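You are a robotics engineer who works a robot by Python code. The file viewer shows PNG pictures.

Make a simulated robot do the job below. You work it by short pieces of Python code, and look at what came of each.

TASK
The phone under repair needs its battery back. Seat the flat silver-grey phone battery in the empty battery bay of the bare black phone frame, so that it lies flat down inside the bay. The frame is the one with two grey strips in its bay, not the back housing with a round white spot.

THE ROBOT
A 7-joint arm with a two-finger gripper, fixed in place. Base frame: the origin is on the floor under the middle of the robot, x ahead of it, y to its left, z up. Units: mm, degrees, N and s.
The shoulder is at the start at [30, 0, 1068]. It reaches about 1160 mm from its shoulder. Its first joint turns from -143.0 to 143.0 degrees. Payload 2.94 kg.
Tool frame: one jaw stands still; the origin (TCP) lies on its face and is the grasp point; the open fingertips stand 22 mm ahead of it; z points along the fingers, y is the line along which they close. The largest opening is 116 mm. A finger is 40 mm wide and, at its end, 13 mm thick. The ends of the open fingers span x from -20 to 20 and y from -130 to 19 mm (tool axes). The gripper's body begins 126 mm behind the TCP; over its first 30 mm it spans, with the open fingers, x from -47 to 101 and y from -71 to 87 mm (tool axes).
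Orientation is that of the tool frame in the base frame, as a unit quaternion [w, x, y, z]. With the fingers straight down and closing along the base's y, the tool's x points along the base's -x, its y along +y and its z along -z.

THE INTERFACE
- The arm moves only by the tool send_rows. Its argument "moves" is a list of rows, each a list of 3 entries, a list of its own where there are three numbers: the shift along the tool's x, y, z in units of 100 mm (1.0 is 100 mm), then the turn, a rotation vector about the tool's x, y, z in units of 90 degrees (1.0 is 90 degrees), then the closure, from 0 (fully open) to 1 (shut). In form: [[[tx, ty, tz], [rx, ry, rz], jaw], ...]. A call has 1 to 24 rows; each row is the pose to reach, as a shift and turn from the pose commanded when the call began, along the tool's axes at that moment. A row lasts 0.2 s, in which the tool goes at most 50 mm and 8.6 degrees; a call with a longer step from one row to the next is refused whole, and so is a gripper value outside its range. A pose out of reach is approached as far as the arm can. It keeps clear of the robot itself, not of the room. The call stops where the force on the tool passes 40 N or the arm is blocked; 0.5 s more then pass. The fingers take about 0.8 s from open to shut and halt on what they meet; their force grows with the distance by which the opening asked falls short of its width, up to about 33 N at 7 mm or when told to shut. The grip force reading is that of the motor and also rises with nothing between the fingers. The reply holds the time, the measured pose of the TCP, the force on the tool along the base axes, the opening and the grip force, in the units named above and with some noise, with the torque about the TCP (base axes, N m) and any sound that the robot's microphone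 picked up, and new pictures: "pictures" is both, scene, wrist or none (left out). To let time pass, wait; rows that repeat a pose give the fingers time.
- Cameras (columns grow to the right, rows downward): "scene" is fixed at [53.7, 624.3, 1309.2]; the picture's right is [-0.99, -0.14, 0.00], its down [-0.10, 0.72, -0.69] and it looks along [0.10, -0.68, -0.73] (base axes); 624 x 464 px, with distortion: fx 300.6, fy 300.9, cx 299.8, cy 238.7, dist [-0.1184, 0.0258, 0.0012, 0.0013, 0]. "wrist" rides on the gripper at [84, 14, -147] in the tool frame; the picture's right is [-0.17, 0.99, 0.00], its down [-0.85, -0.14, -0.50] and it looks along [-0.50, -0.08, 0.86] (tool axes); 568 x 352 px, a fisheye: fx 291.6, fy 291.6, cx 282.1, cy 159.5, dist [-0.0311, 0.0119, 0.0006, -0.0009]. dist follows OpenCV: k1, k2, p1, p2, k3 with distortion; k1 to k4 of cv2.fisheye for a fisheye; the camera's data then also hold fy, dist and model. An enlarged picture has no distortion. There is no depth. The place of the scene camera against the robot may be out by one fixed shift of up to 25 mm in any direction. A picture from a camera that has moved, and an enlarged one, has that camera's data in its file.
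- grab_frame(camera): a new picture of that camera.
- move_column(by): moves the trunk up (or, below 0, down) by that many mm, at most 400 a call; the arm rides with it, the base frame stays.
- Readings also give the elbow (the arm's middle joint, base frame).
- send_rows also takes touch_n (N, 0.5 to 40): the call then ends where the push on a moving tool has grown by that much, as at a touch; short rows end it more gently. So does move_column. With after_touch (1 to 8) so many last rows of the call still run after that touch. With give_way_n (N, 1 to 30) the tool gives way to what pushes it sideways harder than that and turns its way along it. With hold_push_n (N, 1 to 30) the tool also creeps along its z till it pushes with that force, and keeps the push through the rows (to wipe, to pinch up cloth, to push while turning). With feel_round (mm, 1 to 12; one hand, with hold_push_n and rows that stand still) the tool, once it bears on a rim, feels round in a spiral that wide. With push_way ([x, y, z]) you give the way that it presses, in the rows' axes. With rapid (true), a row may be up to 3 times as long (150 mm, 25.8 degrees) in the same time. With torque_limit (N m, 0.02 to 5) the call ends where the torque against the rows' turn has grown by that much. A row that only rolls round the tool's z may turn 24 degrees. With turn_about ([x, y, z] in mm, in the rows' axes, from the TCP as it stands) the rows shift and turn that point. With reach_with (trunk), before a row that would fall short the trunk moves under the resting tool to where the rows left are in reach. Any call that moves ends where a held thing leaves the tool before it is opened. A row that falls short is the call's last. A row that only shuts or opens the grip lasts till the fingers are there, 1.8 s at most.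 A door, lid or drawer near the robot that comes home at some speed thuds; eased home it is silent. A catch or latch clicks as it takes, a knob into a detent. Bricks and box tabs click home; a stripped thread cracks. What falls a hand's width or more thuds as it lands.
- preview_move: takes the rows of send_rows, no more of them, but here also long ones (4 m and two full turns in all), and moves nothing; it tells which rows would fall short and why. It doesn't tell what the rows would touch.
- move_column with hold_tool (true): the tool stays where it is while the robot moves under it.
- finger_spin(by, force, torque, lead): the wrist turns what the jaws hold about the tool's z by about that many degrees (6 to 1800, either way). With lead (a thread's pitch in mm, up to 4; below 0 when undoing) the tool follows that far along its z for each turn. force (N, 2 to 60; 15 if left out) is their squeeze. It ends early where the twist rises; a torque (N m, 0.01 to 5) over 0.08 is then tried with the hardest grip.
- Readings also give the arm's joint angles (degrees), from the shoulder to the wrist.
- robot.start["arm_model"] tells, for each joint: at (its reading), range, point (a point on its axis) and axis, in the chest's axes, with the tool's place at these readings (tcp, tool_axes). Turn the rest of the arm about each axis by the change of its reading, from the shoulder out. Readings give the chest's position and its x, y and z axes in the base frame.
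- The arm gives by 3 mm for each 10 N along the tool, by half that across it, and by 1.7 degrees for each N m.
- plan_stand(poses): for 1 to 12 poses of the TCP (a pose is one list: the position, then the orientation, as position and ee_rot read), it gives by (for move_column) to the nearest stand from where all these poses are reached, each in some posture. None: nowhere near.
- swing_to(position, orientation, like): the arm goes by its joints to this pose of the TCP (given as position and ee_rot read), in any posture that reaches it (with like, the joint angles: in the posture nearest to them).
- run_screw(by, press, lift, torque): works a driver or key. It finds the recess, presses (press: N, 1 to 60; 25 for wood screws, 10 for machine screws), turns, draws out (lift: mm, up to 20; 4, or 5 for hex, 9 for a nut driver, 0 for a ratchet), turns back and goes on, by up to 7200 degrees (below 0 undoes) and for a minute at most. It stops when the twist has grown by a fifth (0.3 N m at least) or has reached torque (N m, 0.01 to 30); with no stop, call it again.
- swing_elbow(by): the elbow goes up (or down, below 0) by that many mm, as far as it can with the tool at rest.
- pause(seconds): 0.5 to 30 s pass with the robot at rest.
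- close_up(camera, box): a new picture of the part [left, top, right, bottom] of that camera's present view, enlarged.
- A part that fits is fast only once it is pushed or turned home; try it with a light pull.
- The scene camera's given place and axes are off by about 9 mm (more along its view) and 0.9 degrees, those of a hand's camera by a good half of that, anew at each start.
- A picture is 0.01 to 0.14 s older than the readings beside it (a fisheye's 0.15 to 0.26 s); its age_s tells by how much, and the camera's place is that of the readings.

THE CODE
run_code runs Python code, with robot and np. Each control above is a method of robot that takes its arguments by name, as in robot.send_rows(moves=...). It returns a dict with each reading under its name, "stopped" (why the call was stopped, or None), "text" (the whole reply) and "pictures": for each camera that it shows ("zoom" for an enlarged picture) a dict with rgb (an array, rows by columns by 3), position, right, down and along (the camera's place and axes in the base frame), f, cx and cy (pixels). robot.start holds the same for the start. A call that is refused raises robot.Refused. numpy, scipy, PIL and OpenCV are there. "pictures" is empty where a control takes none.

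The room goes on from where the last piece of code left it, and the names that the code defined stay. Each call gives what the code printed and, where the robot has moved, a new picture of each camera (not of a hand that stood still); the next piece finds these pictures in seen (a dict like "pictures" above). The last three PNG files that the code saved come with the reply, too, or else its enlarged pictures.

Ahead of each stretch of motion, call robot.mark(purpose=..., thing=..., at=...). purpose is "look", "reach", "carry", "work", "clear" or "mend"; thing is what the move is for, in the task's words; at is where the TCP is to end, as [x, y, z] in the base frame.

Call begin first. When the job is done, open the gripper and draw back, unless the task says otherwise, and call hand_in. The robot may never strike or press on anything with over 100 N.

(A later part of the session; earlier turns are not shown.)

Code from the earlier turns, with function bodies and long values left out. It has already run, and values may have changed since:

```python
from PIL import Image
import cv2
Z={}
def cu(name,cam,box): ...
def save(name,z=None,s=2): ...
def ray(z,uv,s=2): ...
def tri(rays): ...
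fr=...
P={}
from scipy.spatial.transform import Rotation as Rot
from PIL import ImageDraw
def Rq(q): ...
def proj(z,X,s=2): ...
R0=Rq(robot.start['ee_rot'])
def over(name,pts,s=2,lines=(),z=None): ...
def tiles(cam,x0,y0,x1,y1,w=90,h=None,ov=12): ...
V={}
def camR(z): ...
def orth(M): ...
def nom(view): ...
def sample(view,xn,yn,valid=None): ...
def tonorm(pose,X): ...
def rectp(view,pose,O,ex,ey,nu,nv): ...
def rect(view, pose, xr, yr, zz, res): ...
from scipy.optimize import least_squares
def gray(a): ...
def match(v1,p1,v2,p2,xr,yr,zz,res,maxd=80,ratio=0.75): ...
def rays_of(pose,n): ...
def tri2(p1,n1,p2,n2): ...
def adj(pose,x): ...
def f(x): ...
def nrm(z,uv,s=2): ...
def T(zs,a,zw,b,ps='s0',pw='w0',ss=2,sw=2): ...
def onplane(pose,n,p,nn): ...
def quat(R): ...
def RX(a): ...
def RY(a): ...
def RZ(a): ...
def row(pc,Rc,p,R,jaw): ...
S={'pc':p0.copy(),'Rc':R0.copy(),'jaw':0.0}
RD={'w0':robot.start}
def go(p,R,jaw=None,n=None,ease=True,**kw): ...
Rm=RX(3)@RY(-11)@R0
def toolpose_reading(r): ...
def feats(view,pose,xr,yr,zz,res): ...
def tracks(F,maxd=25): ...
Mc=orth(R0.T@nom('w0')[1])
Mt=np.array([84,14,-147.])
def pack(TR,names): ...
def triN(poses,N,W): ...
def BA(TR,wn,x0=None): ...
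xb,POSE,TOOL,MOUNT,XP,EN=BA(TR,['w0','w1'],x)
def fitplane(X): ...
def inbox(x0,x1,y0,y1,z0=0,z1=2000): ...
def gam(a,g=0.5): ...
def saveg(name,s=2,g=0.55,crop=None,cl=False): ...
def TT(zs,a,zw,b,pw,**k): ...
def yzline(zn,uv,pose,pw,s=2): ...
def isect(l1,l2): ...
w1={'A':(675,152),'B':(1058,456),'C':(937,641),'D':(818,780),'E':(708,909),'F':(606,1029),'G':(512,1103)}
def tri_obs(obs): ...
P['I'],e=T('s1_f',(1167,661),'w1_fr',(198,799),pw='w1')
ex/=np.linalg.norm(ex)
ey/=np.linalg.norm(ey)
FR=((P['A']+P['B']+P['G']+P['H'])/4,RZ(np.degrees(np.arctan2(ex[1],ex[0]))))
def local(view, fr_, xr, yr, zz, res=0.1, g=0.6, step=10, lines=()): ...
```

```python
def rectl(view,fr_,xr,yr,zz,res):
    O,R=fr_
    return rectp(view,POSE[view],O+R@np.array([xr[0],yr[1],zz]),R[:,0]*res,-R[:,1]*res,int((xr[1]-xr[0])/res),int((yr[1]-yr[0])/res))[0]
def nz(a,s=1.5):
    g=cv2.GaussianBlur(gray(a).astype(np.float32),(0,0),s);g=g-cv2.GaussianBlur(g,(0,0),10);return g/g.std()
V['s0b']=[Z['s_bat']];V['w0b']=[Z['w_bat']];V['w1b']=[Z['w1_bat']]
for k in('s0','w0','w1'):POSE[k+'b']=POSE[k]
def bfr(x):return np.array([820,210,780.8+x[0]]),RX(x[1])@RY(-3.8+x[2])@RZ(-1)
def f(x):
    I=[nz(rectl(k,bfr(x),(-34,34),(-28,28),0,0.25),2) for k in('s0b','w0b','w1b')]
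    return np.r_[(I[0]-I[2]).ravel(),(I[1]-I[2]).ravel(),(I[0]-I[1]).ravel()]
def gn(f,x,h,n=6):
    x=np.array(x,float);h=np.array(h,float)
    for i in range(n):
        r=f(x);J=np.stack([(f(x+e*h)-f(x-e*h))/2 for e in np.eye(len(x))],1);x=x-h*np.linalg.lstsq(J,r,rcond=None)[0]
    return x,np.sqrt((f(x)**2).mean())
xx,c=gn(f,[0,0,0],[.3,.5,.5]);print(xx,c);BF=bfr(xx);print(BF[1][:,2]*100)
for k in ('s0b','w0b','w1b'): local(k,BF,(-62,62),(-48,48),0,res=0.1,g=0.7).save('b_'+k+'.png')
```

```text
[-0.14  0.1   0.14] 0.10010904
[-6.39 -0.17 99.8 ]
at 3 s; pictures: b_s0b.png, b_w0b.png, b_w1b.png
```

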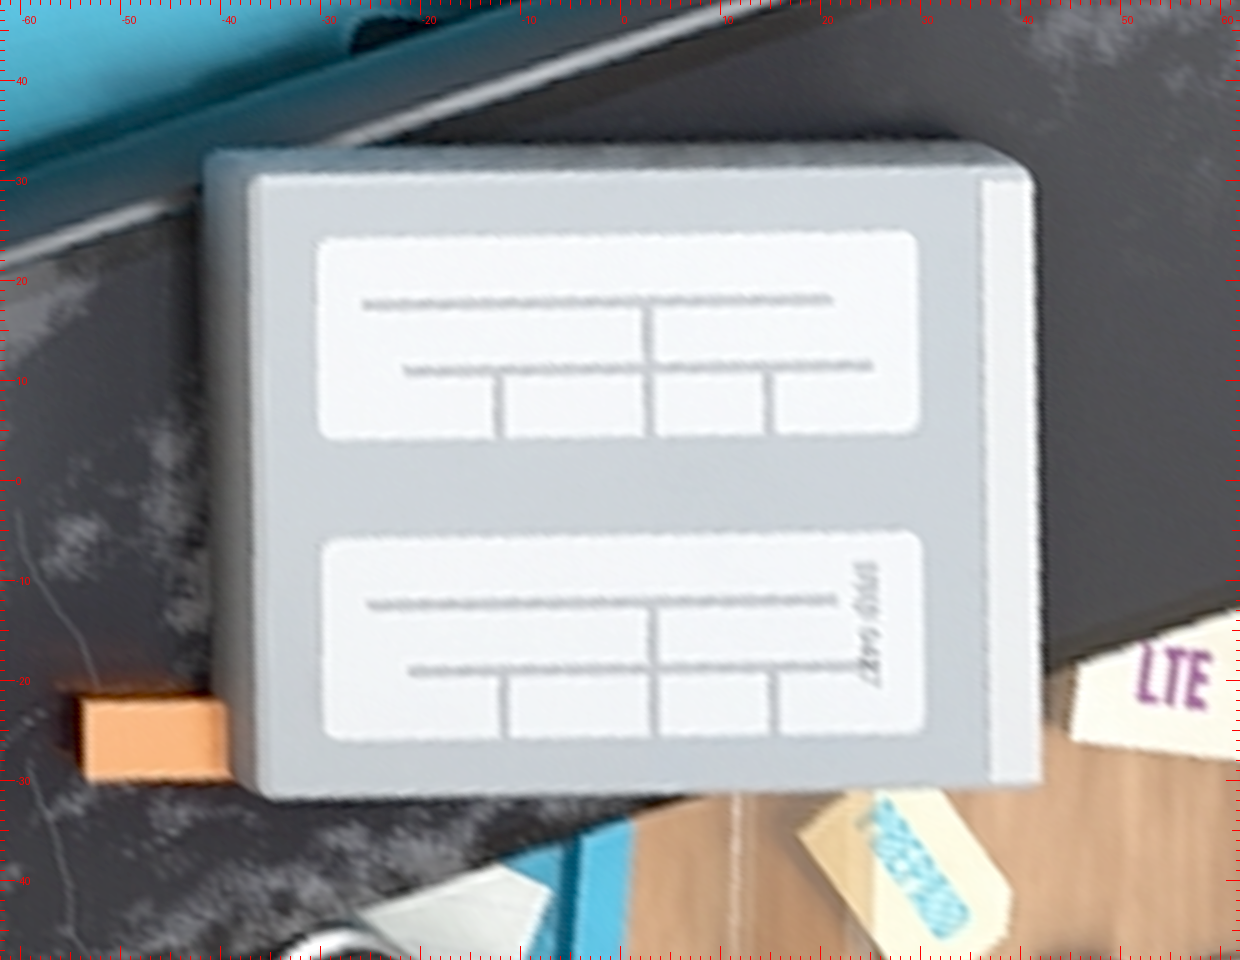

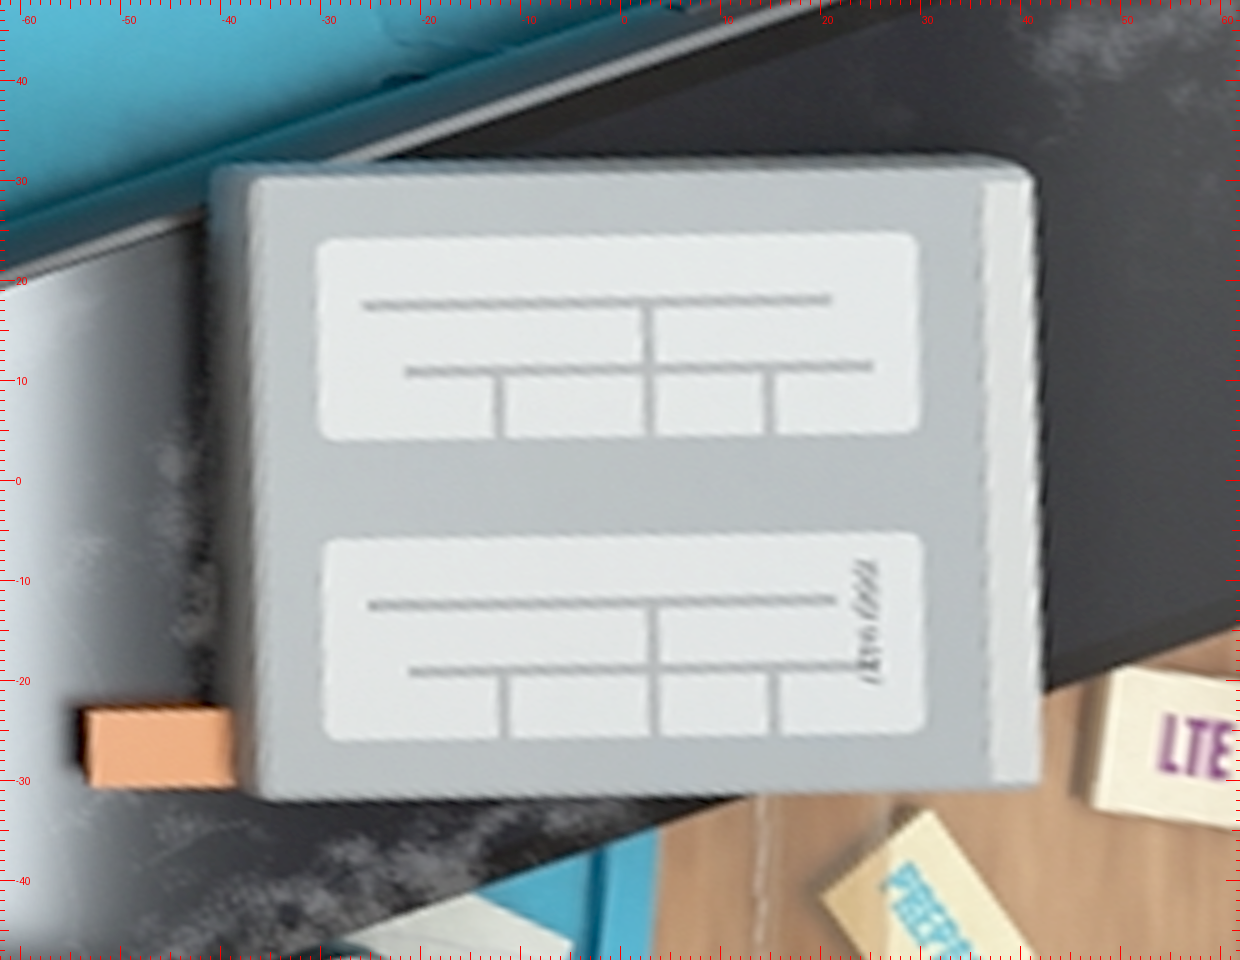

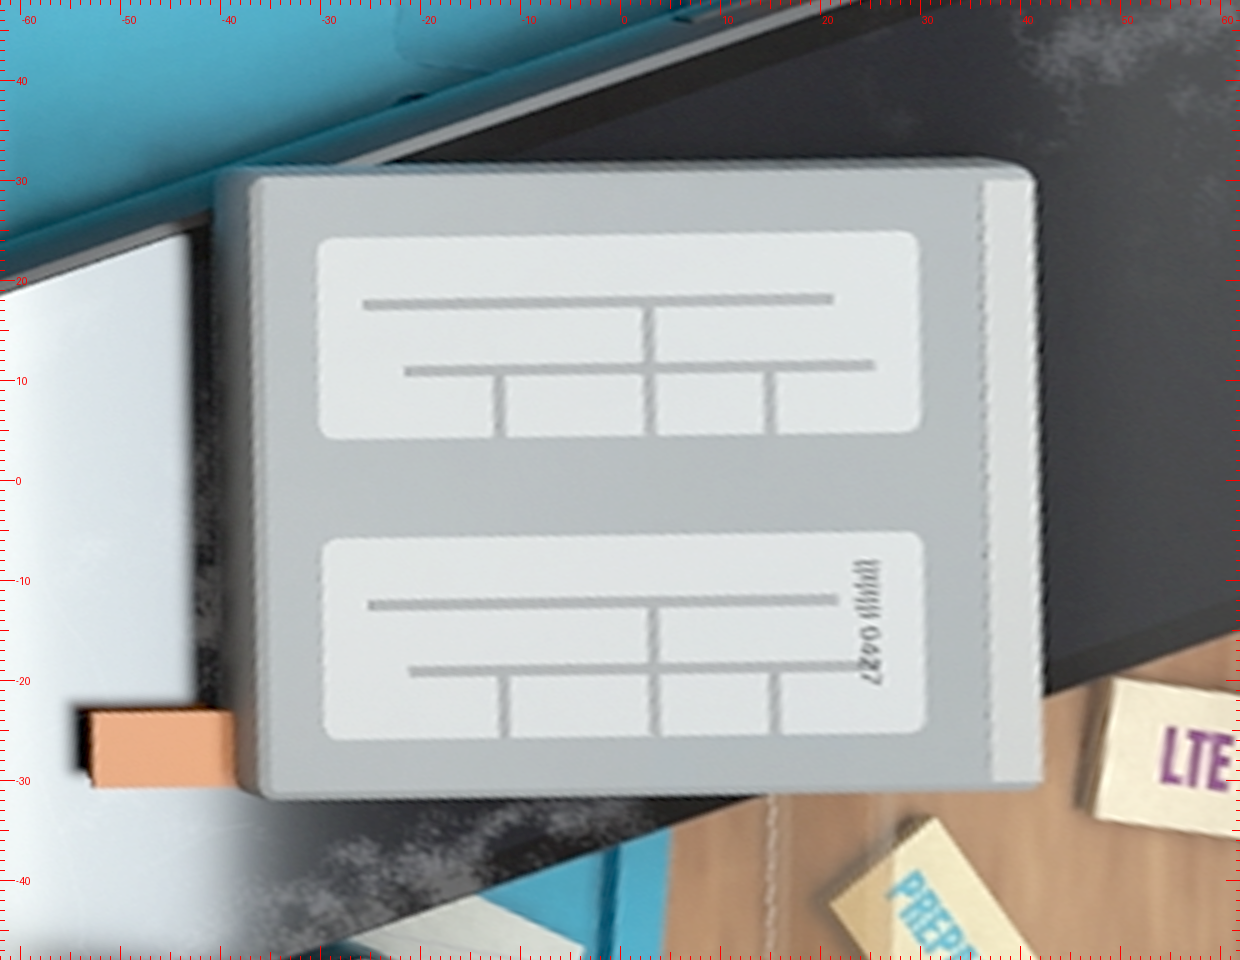

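```python
BF=(BF[0]+BF[1]@np.array([2.3,-0.35,0]),BF[1]@RZ(0.8))
def ncc(a,b):a=a-a.mean();b=b-b.mean();return (a*b).sum()/np.sqrt((a*a).sum()*(b*b).sum())
for xr,yr in (((40,60),(34,48)),((-28,-15),(-41,-35.5))):
    zs=np.arange(-7,-2,0.1);cs=[]
    for zz in zs:
        I=[cv2.GaussianBlur(gray(rectl(k,BF,xr,yr,zz,0.2)).astype(np.float32),(0,0),1.5) for k in('s0b','w1b')];cs.append(ncc(*I))
    print(zs[np.argmax(cs)],max(cs))
for k in ('s0b','w1b'): local(k,BF,(-62,62),(-48,48),-4.4,res=0.1,g=0.7,lines=[[(-39.5,-31.5),(39.5,-31.5),(39.5,31.5),(-39.5,31.5),(-39.5,-31.5)]]).save('b_'+k+'.png')
local('w1b',BF,(-62,62),(-48,48),-0.5,res=0.1,g=0.7,lines=[[(-39.5,-31.5),(39.5,-31.5),(39.5,31.5),(-39.5,31.5),(-39.5,-31.5)]]).save('b_top.png')
print(BF)
```

```text
-4.800000000000008 0.8654284
-4.30000000000001 0.94284946
(array([822.29, 209.61, 780.81]), array([[ 1.  ,  0.  , -0.06],
       [-0.  ,  1.  , -0.  ],
       [ 0.06,  0.  ,  1.  ]]))
at 3 s; pictures: b_s0b.png, b_w1b.png, b_top.png
```

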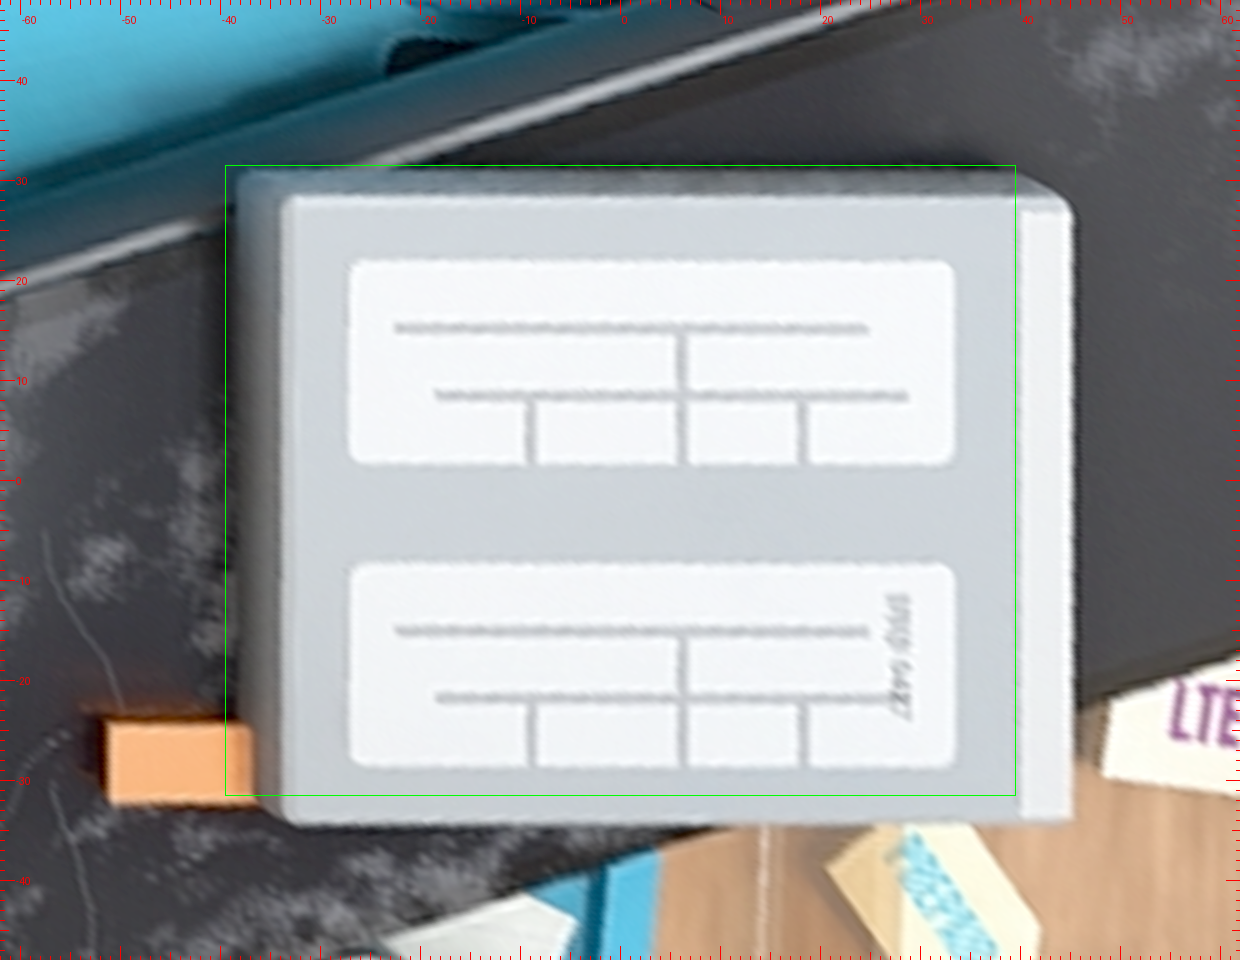

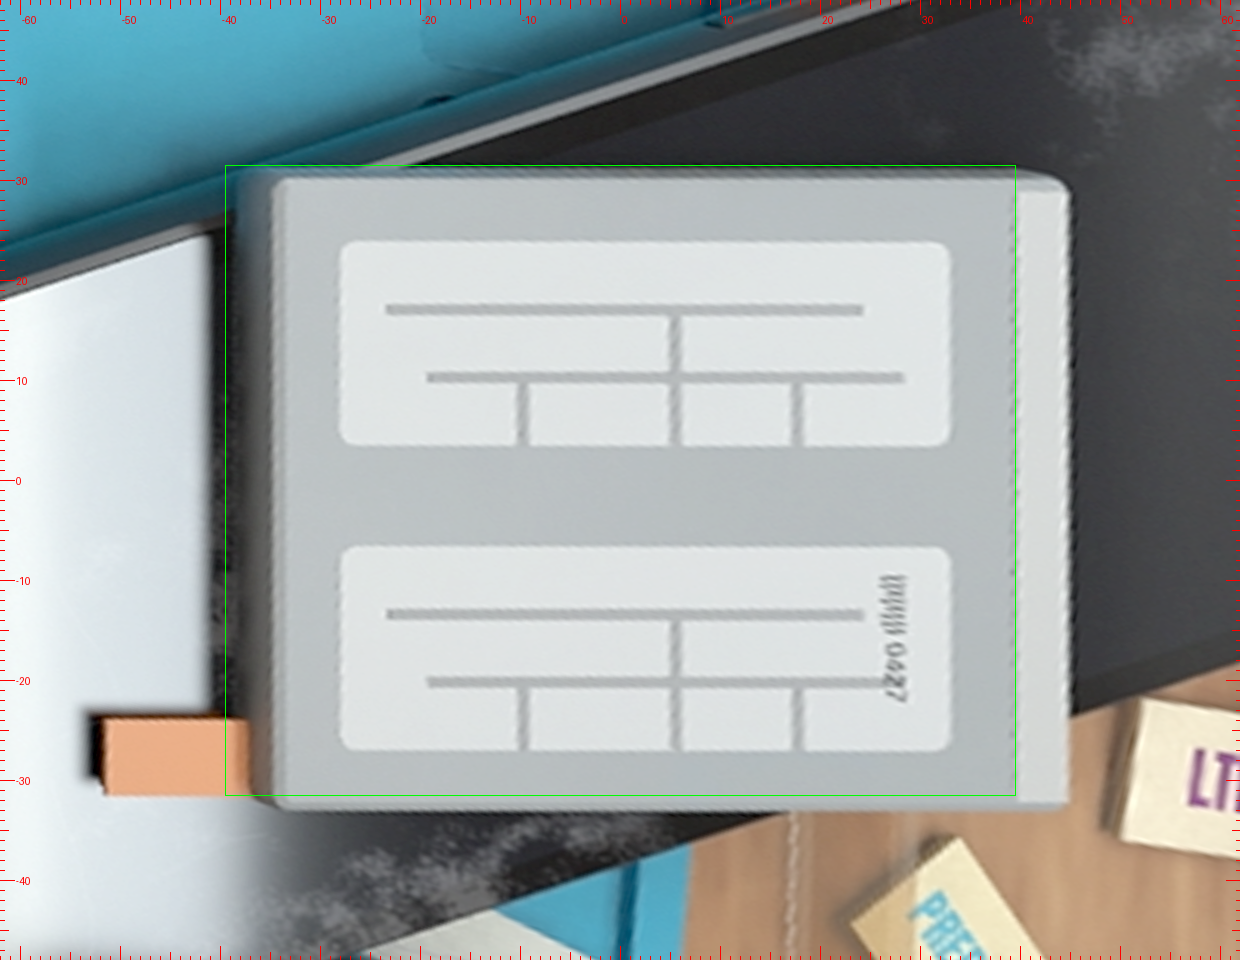

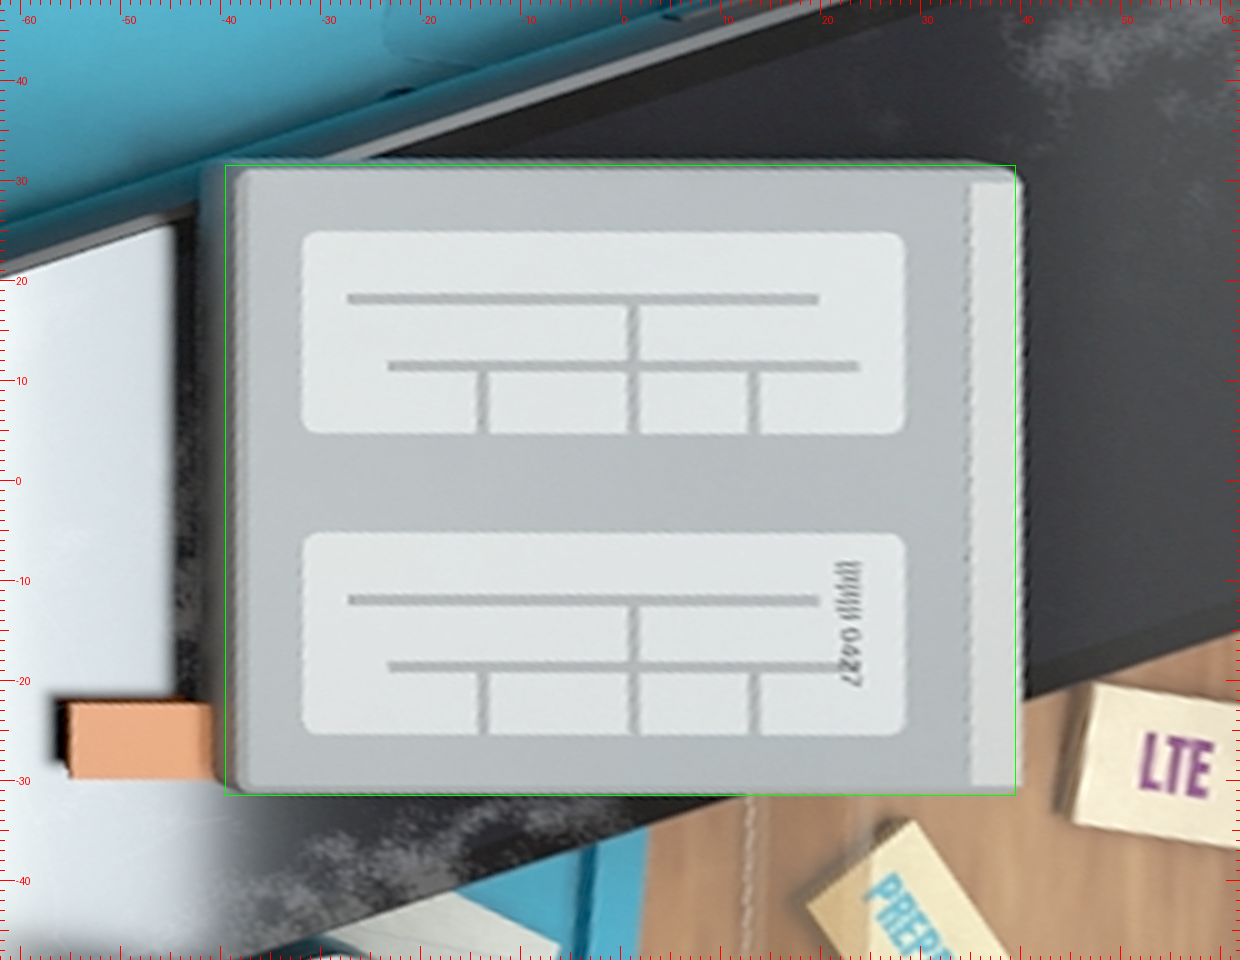

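```python
BF=(BF[0]+BF[1]@np.array([0.3,-0.2,0]),BF[1])
HINGE=np.array([-58.4,-124.4])
def ball(op):
    v=np.array([-79.6,10.8])-HINGE;L=np.linalg.norm(v);y=-79.6+(72.9-op)
    return np.array([14,y,HINGE[1]+np.sqrt(L*L-(y-HINGE[0])**2)])
FIX=np.array([14.1,-0.3,24.8])
Rrel=RX(6.3)@RY(-17.5)@R0   # tool in battery frame
print('ball bottom - fixed corner',Rrel@(ball(62)-FIX)-[0,0,6.3],Rrel@(ball(66)-FIX)-[0,0,6.3])
def grasp_pose(h,gap=1.2,x=2.0):
    # h: height of the hinged tip's underside over the screen
    zf=-4.5+h-((Rrel@(ball(62)-FIX))[2]-6.3)
    corner=np.array([x,31.25+gap+0.4,zf]);pl=corner-Rrel@FIX
    return BF[0]+BF[1]@pl,BF[1]@Rrel
pg,Rg=grasp_pose(0);ph,_=grasp_pose(22)
print(pg,ph,TOOL['w1'][0],np.degrees(Rot.from_matrix(TOOL['w1'][1]@Rm.T).as_rotvec()))
pv=robot.preview_move(moves=[row(S['pc'],S['Rc'],q,Rg,0.43) for q in (ph,pg,pg+[4,0,-5])])['text'];print(pv)
if 'every row' in pv:
    robot.mark(purpose='reach',thing='phone battery',at=[float(v) for v in pg])
    RD['w2']=go(ph,Rg,jaw=1-66.3/115.8)
```

```text
ball bottom - fixed corner [ -3.73 -69.32  -1.7 ] [ -3.84 -73.34  -1.8 ]
[829.07 239.43 806.3 ] [827.67 239.39 828.26] [584.69 304.27 937.02] [-0.25  0.07  0.2 ]
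every row is in reach
t: 5.7
position: [825.9, 238.0, 829.7]
ee_rot: [0.179, 0.006, 0.982, 0.055]
ft_force: [-0.2, -0.4, -0.2]
wrist_torque: [0.0, -0.05, -0.02]
opening: 66.7
gripper_force: 0.1
joint angles: [-26.0, 32.2, 6.4, 1.1, 3.1, 19.2, 13.1]
elbow: [505.6, 156.0, 1188.9]
joints allow a turn about the tool's z of: [160.0, -190.0]
trunk travel left (down, up): [-246.0, 244.0]
chest position: [2.4, -0.0, 1152.1]
chest axes: [[1.0, 0.0001, -0.0025], [-0.0001, 1.0, -0.001], [0.0025, 0.001, 1.0]]
at 6 s; pictures: scene, wrist
```

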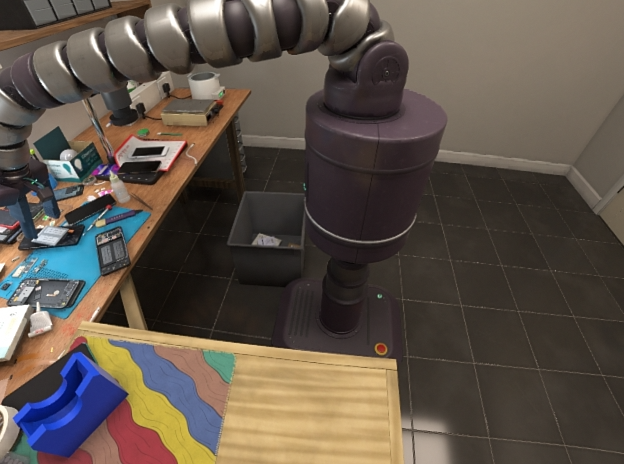

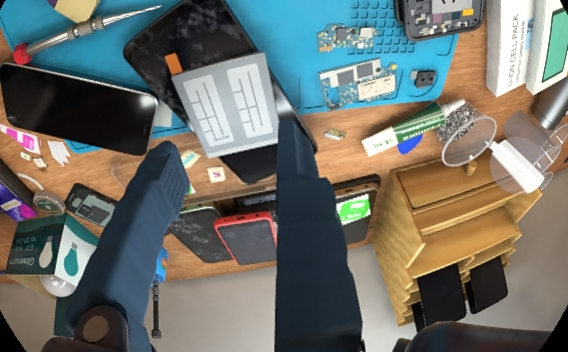

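```python
V['w2']=tiles('wrist',30,0,530,260,w=150)
cu('w2_b','wrist',[140,40,310,200]);cu('s2_b','scene',[10,200,80,255])
V['w2b']=[Z['w2_b']];V['s2']=[Z['s2_b']]
def guess(k):
    c,C=nom(k);R=C@Mc.T;p=c-R@Mt;return p+R@MOUNT[0],R@MOUNT[1]
POSE['w2']=guess('w2')
F={k:feats(k,POSE[k],(520,1050),(-150,600),768,0.35) for k in('s0','w0','w1','w2')}
TR2=tracks(F)
def locate(k,TRs,known,pose0):
    ts=[t for t in TRs if k in t and sum(n in t for n in known)>=2]
    N,W=pack(ts,known);X,e=triN([POSE[n] for n in known],N,W);ok=np.sqrt((e**2).sum((1,2)))<4e-4
    ts=[t for t,o in zip(ts,ok) if o];N,W=pack(ts,known+[k])
    def f(x):return triN([POSE[n] for n in known]+[adj(pose0,x)],N,W)[1][W>0].ravel()/2e-4
    x=np.zeros(6)
    for fs in(20,3,1):s=least_squares(f,x,loss='cauchy',f_scale=fs);x=s.x
    print('located',k,len(ts),x,np.median(abs(s.fun))*0.2);return adj(pose0,x)
POSE['w2']=locate('w2',TR2,['s0','w0','w1'],POSE['w2'])
def tool_of(pose):R=pose[1]@MOUNT[1].T;return pose[0]-R@MOUNT[0],R
TOOL['w2']=tool_of(POSE['w2']);POSE['w2b']=POSE['w2'];POSE['s2']=POSE['s0']
def report(k,op,B=None):
    B=B or BF;p,R=TOOL[k];L=lambda t:B[1].T@(p+R@t-B[0])
    print('tool',p,'cmd',S['pc'],'rot err',np.degrees(Rot.from_matrix(R@S['Rc'].T).as_rotvec()))
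    print('fixed corner',L(FIX),'ball centre',L(ball(op)),'closed',L(ball(62)))
report('w2',66.5)
box=[(-39.5,-31.25),(39.5,-31.25),(39.5,31.25),(-39.5,31.25),(-39.5,-31.25)]
local('w2b',BF,(-62,62),(-48,48),0,res=0.1,g=0.7,lines=[box]).save('b_top.png')
saveg('w2_b',g=0.7);saveg('s2_b',g=0.6)
```

```text
located w2 169 [ 0.04 -1.12  3.28 -0.3   0.43 -0.03] 0.04398912124317644
tool [826.02 237.46 832.29] cmd [827.67 239.39 828.26] rot err [-0.3   0.78  0.27]
fixed corner [ 0.23 30.75 23.41] ball centre [ -3.2  -43.08  28.32] closed [ -3.09 -38.56  28.4 ]
at 6 s; pictures: b_top.png, w2_b.png, s2_b.png
```

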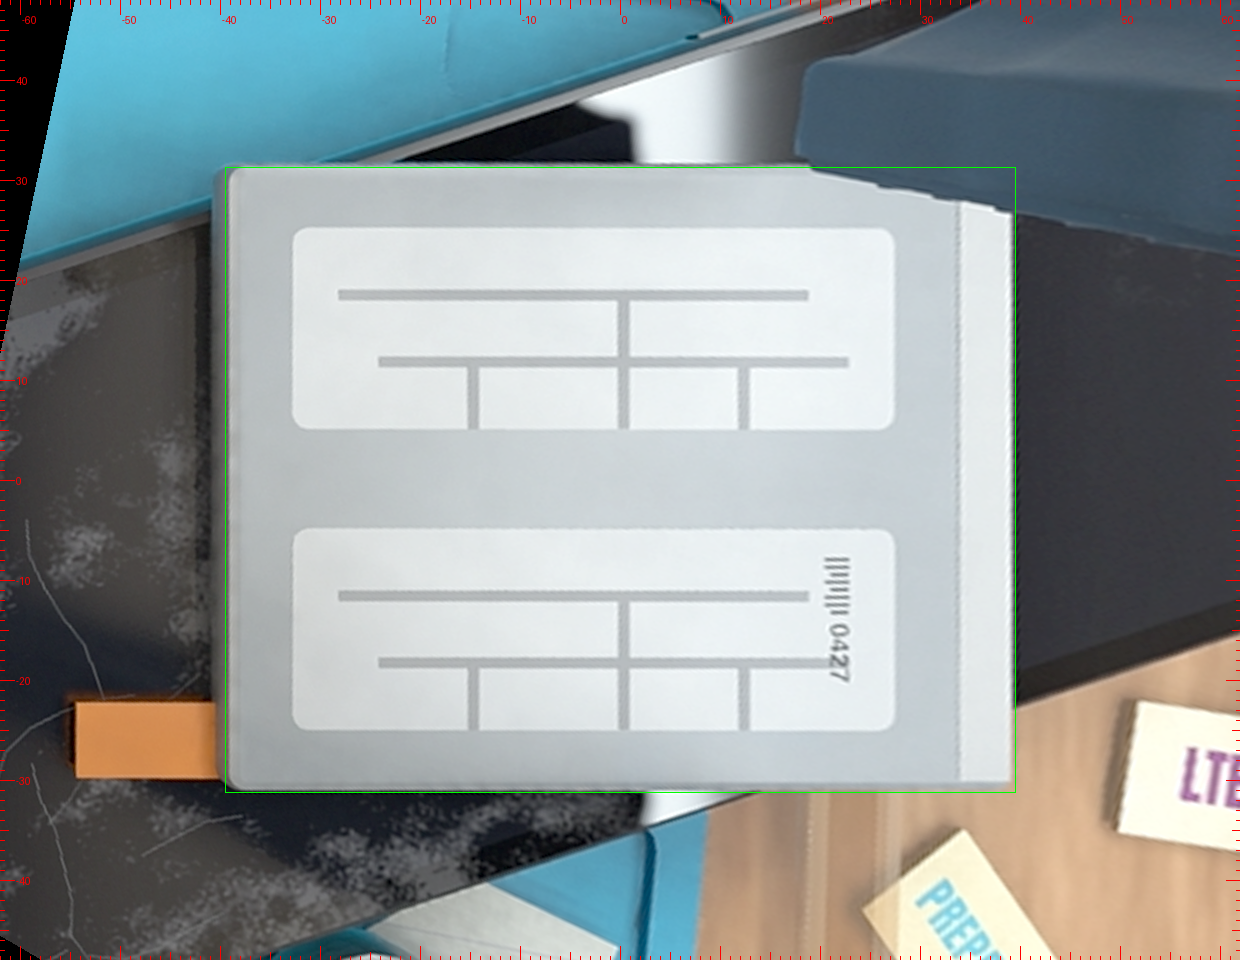

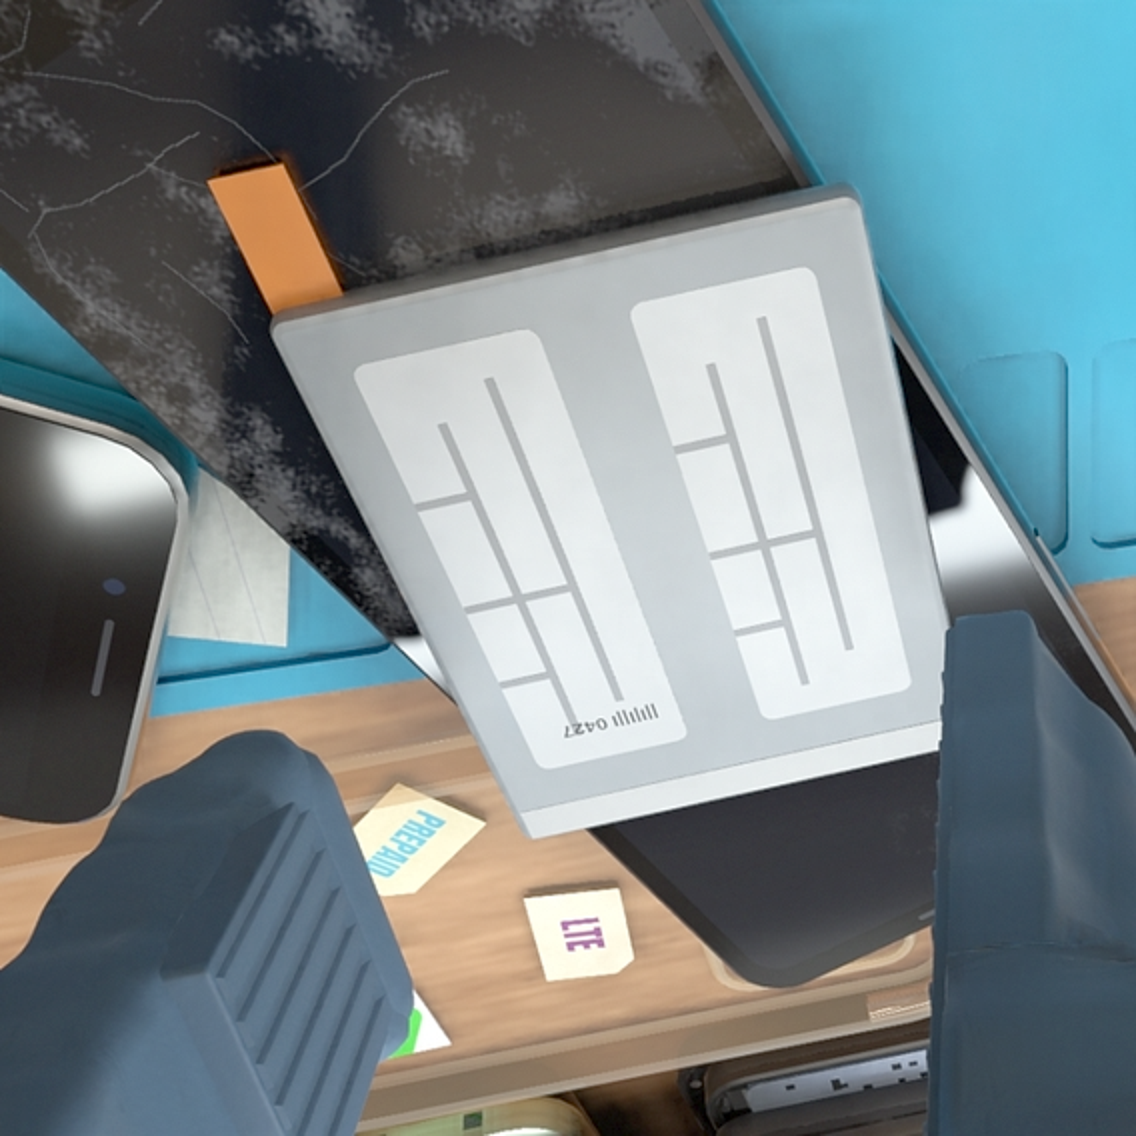

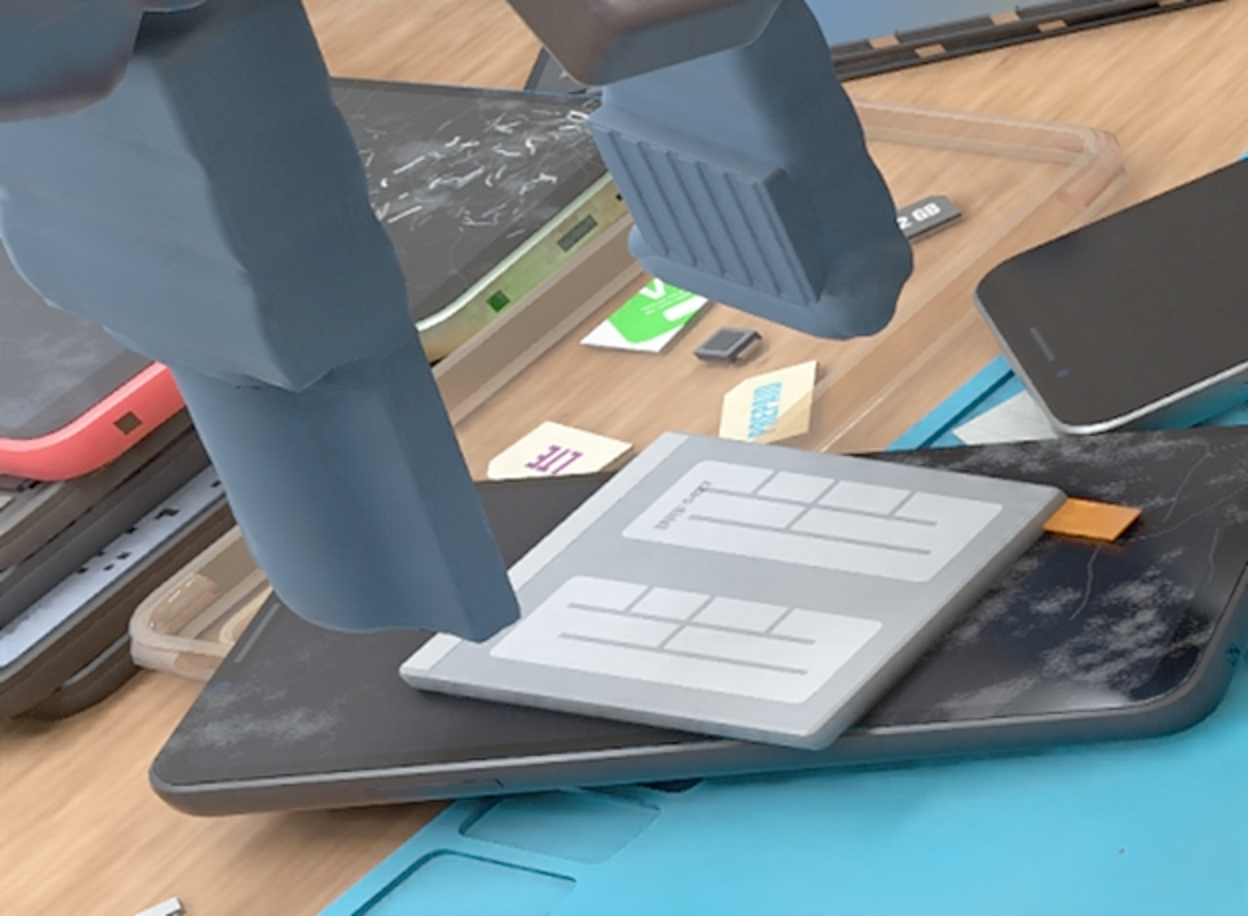

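```python
print('fixed',TT('s2_b',(521,612),'w1_f1',(402,390),'w2'))
print('fixed outer',TT('s2_b',(481,643),'w1_f1',(605,346),'w2'))
print('rib1 bot',TT('s2_b',(808,303),'w2_b',(306,812),'w2'))
print('pad bottom',TT('s2_b',(820,299),'w2_b',(291,803),'w2'))
def projz(z,pose,X,s=2):
    n=tonorm(pose,X);return np.stack([(z['cx']+z['f']*n[...,0]+.5)*s-.5,(z['cy']+z['f']*n[...,1]+.5)*s-.5],-1)
def draw_ball(zn,pose,k,op,s=2):
    z=Z[zn];im=Image.fromarray(gam(z['rgb'],0.6));im=im.resize((im.width*s,im.height*s),Image.BICUBIC);d=ImageDraw.Draw(im);p,R=TOOL[k]
    for sx in(1,-1):
        c=p+R@(ball(op)*[sx,1,1]);v=c-pose[0];v/=np.linalg.norm(v);a=np.cross(v,[0,0,1]);a/=np.linalg.norm(a);b=np.cross(v,a);t=np.linspace(0,6.3,50)[:,None]
        d.line([tuple(q) for q in projz(z,pose,c+6.3*(a*np.cos(t)+b*np.sin(t)),s)],fill='red')
    u,v=projz(z,pose,p+R@FIX,s);d.ellipse([u-3,v-3,u+3,v+3],outline='red')
    im.save(zn+'_o.png')
cu('w2_f2','wrist',[135,130,205,205]);cu('s2_f2','scene',[38,200,68,224])
draw_ball('w2_f2',POSE['w2'],'w2',66.5);draw_ball('s2_f2',POSE['s0'],'w2',66.5)
```

```text
fixed (array([13.96, -0.32, 25.38]), np.float64(-0.68))
fixed outer (array([15.15,  8.78, 23.87]), np.float64(-0.81))
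rib1 bot (array([  9.92, -70.95,  11.82]), np.float64(-0.43))
pad bottom (array([ 12.04, -71.21,  10.08]), np.float64(-0.56))
at 6 s; pictures: w2_f2_o.png, s2_f2_o.png
```

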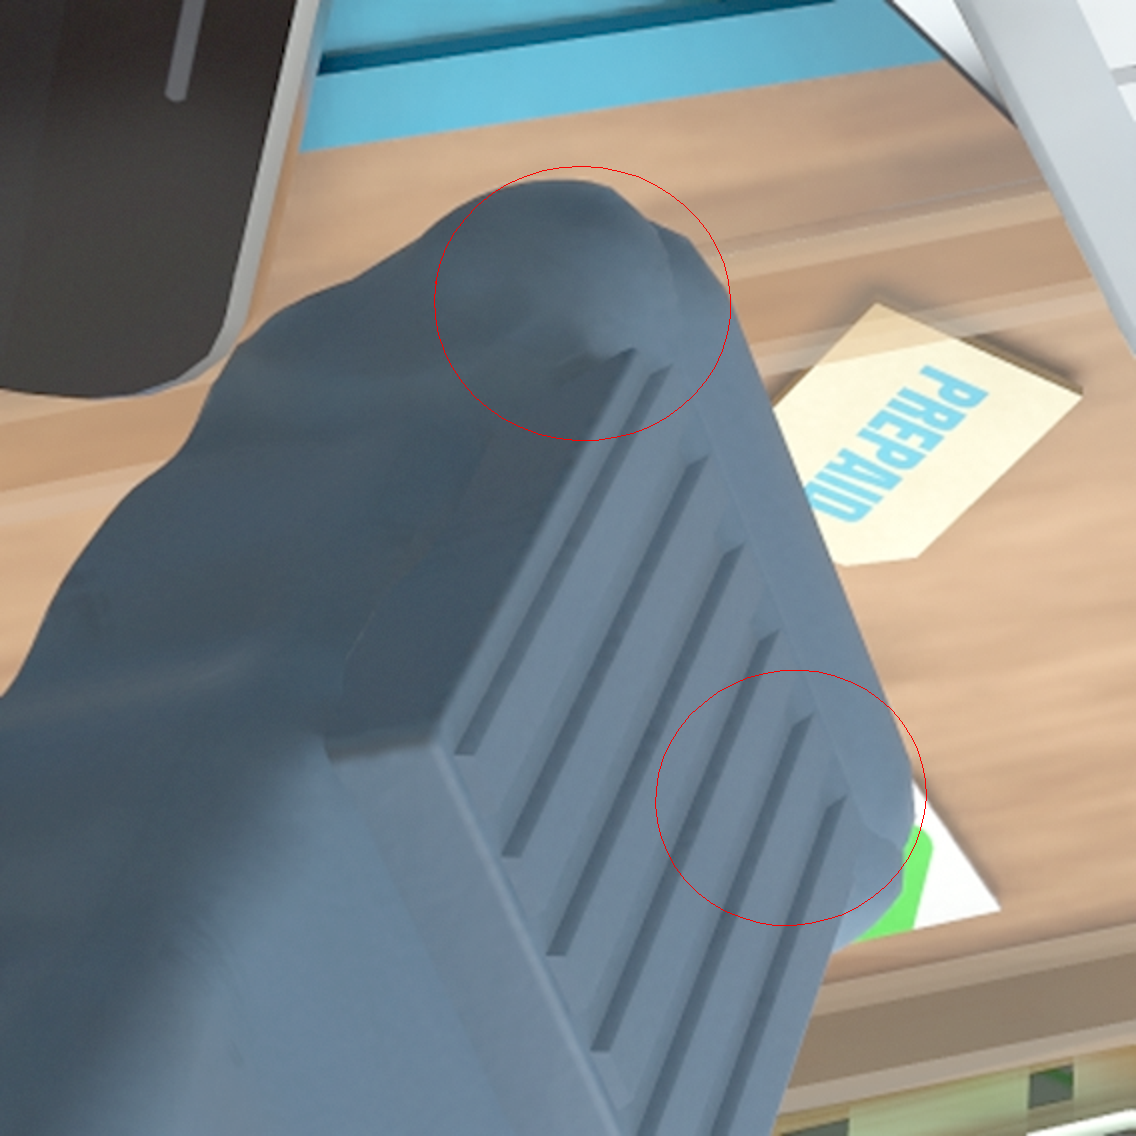

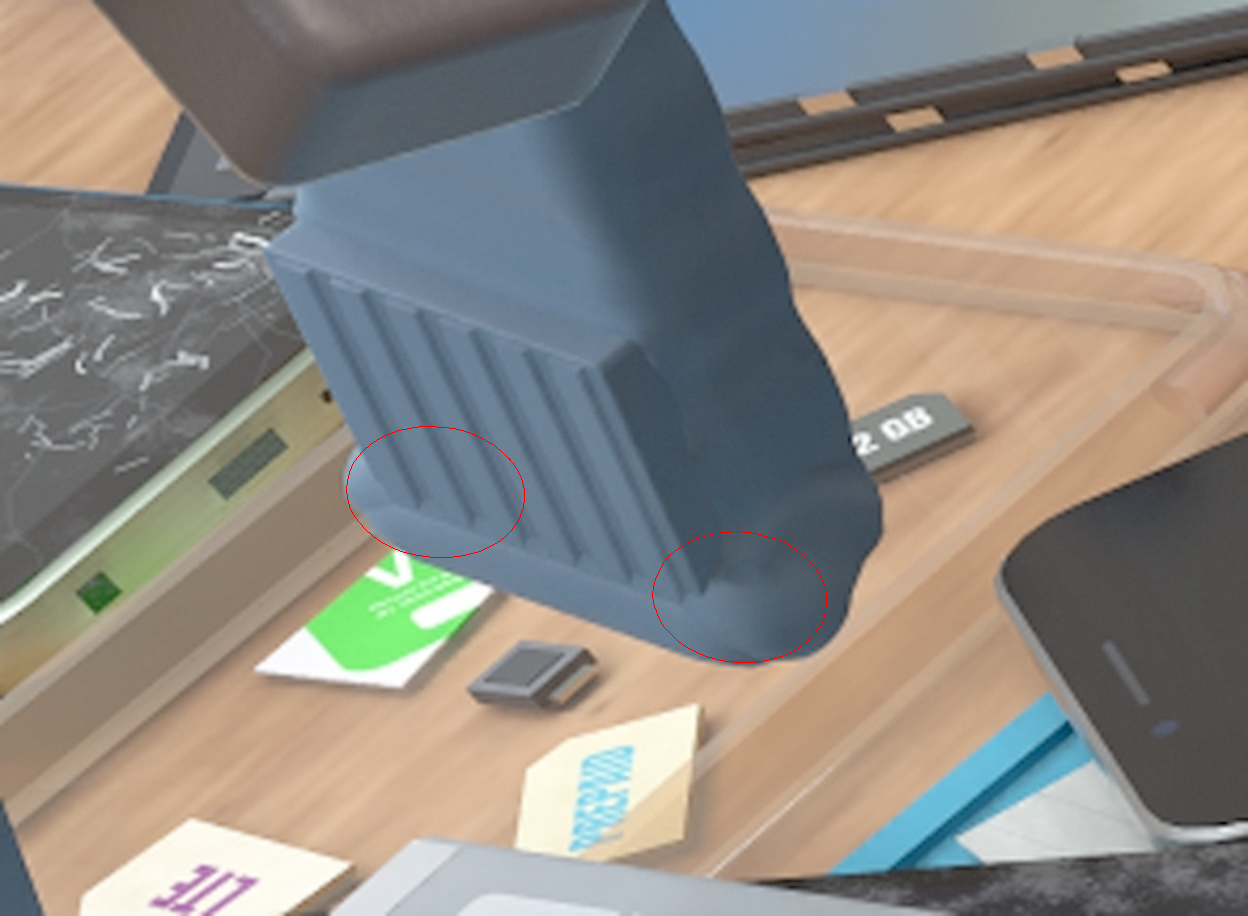

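```python
def rel_rows(Rt,steps,jaw):
    return [[[float(v) for v in Rt.T@np.array(d)/100],[0,0,0],float(jaw)] for d in steps]
dz=[3,8,13,18,21.5,23.5,24.6,25.2,25.7,26.2,26.7,27.2,27.7,28.2,28.7]
steps=[BF[1]@np.array([1.5*min(1,z/13),2.3*min(1,z/13),-z]) for z in dz]
robot.mark(purpose='reach',thing='phone battery',at=[float(v) for v in S['pc']+steps[-5]])
r=robot.send_rows(moves=rel_rows(TOOL['w2'][1],steps,S['jaw']),touch_n=1.6);print(r['text']);RD['w3']=r
```

```text
t: 8.3
position: [831.2, 241.1, 805.3]
ee_rot: [0.181, 0.007, 0.982, 0.054]
ft_force: [0.7, -0.6, -0.2]
wrist_torque: [-0.05, 0.02, 0.0]
opening: 66.7
gripper_force: 0.2
joint angles: [-22.2, 34.2, 3.8, -1.1, 2.4, 20.0, 15.1]
elbow: [508.3, 154.5, 1155.7]
joints allow a turn about the tool's z of: [150.0, -190.0]
trunk travel left (down, up): [-246.0, 244.0]
chest position: [2.4, -0.0, 1151.7]
chest axes: [[1.0, 0.0, -0.0026], [0.0, 1.0, -0.0009], [0.0026, 0.0009, 1.0]]
stopped in row 11: the force on the tool changed by as much as was asked; the commanded pose now lies on the row's line, as far along as the tool got
at 8 s; pictures: scene, wrist
```

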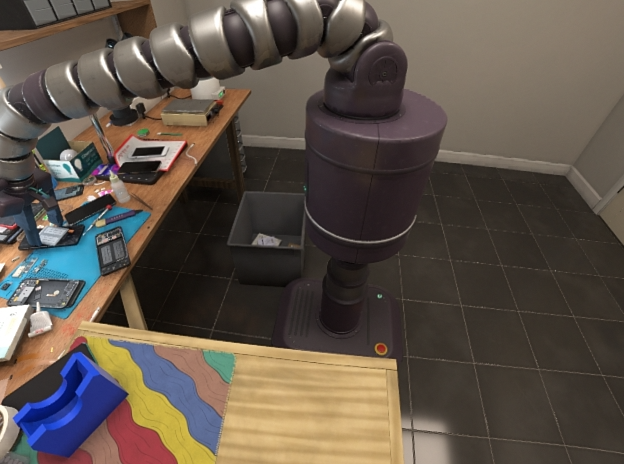

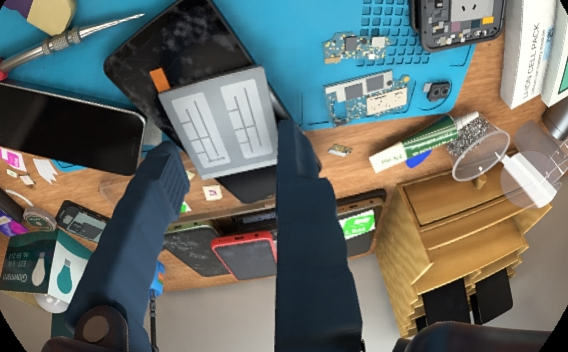

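```python
FIX=np.array([14.05,-0.3,25.1])
KN=['s0','w0','w1','w2']
def loc_view(k,box=(30,0,530,260),w=150):
    V[k]=tiles('wrist',*box,w=w);POSE[k]=guess(k)
    Fk={n:F[n] for n in KN};Fk[k]=feats(k,POSE[k],(520,1050),(-150,600),768,0.35)
    POSE[k]=locate(k,tracks(Fk),KN,POSE[k]);TOOL[k]=tool_of(POSE[k]);POSE[k+'b']=POSE[k]
TX,TY=(-35,29),(-27,27)
TEMPL=rectl('w2b',BF,TX,TY,0,0.25)
def badj(B,x):return B[0]+B[1]@x[:3],B[1]@Rot.from_rotvec(np.radians(x[3:])).as_matrix()
def loc_bat(views,B0):
    x=np.zeros(6)
    for sg in (10,4,1.5):
        nn=lambda a:(lambda g:(g-g.mean())/g.std())((lambda g:cv2.GaussianBlur(g,(0,0),sg)-cv2.GaussianBlur(g,(0,0),max(10,3*sg)))(gray(a).astype(np.float32)))
        t=nn(TEMPL)
        x,c=gn(lambda x:np.concatenate([(nn(rectl(v,badj(B0,x),TX,TY,0,0.25))-t).ravel() for v in views]),x,[.15,.15,.3,.3,.3,.2],n=6)
    print('battery fit',x,c);return badj(B0,x)
loc_view('w3')
cu('w3_b','wrist',[135,50,305,205]);cu('s3_b','scene',[10,205,80,260]);V['w3b']=[Z['w3_b']];V['s3']=[Z['s3_b']];POSE['s3']=POSE['s0']
B3=loc_bat(['w3b'],BF)
report('w3',66.6);report('w3',66.6,B3)
saveg('w3_b',g=0.7);saveg('s3_b',g=0.5)
```

```text
located w3 404 [ 1.09 -1.85  2.36 -0.15  0.25 -0.08] 0.04435528112334275
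battery fit [ 0.1  -0.07 -0.14  0.02  0.03  0.  ] 0.13564019
tool [831.25 239.93 806.85] cmd [827.67 239.39 828.26] rot err [-0.14  0.27  0.22]
fixed corner [ 4.21 33.3  -2.64] ball centre [  0.52 -40.67   2.31] closed [  0.63 -36.05   2.4 ]
tool [831.25 239.93 806.85] cmd [827.67 239.39 828.26] rot err [-0.14  0.27  0.22]
fixed corner [ 4.11 33.37 -2.5 ] ball centre [  0.43 -40.6    2.47] closed [  0.54 -35.98   2.56]
at 8 s; pictures: w3_b.png, s3_b.png
```

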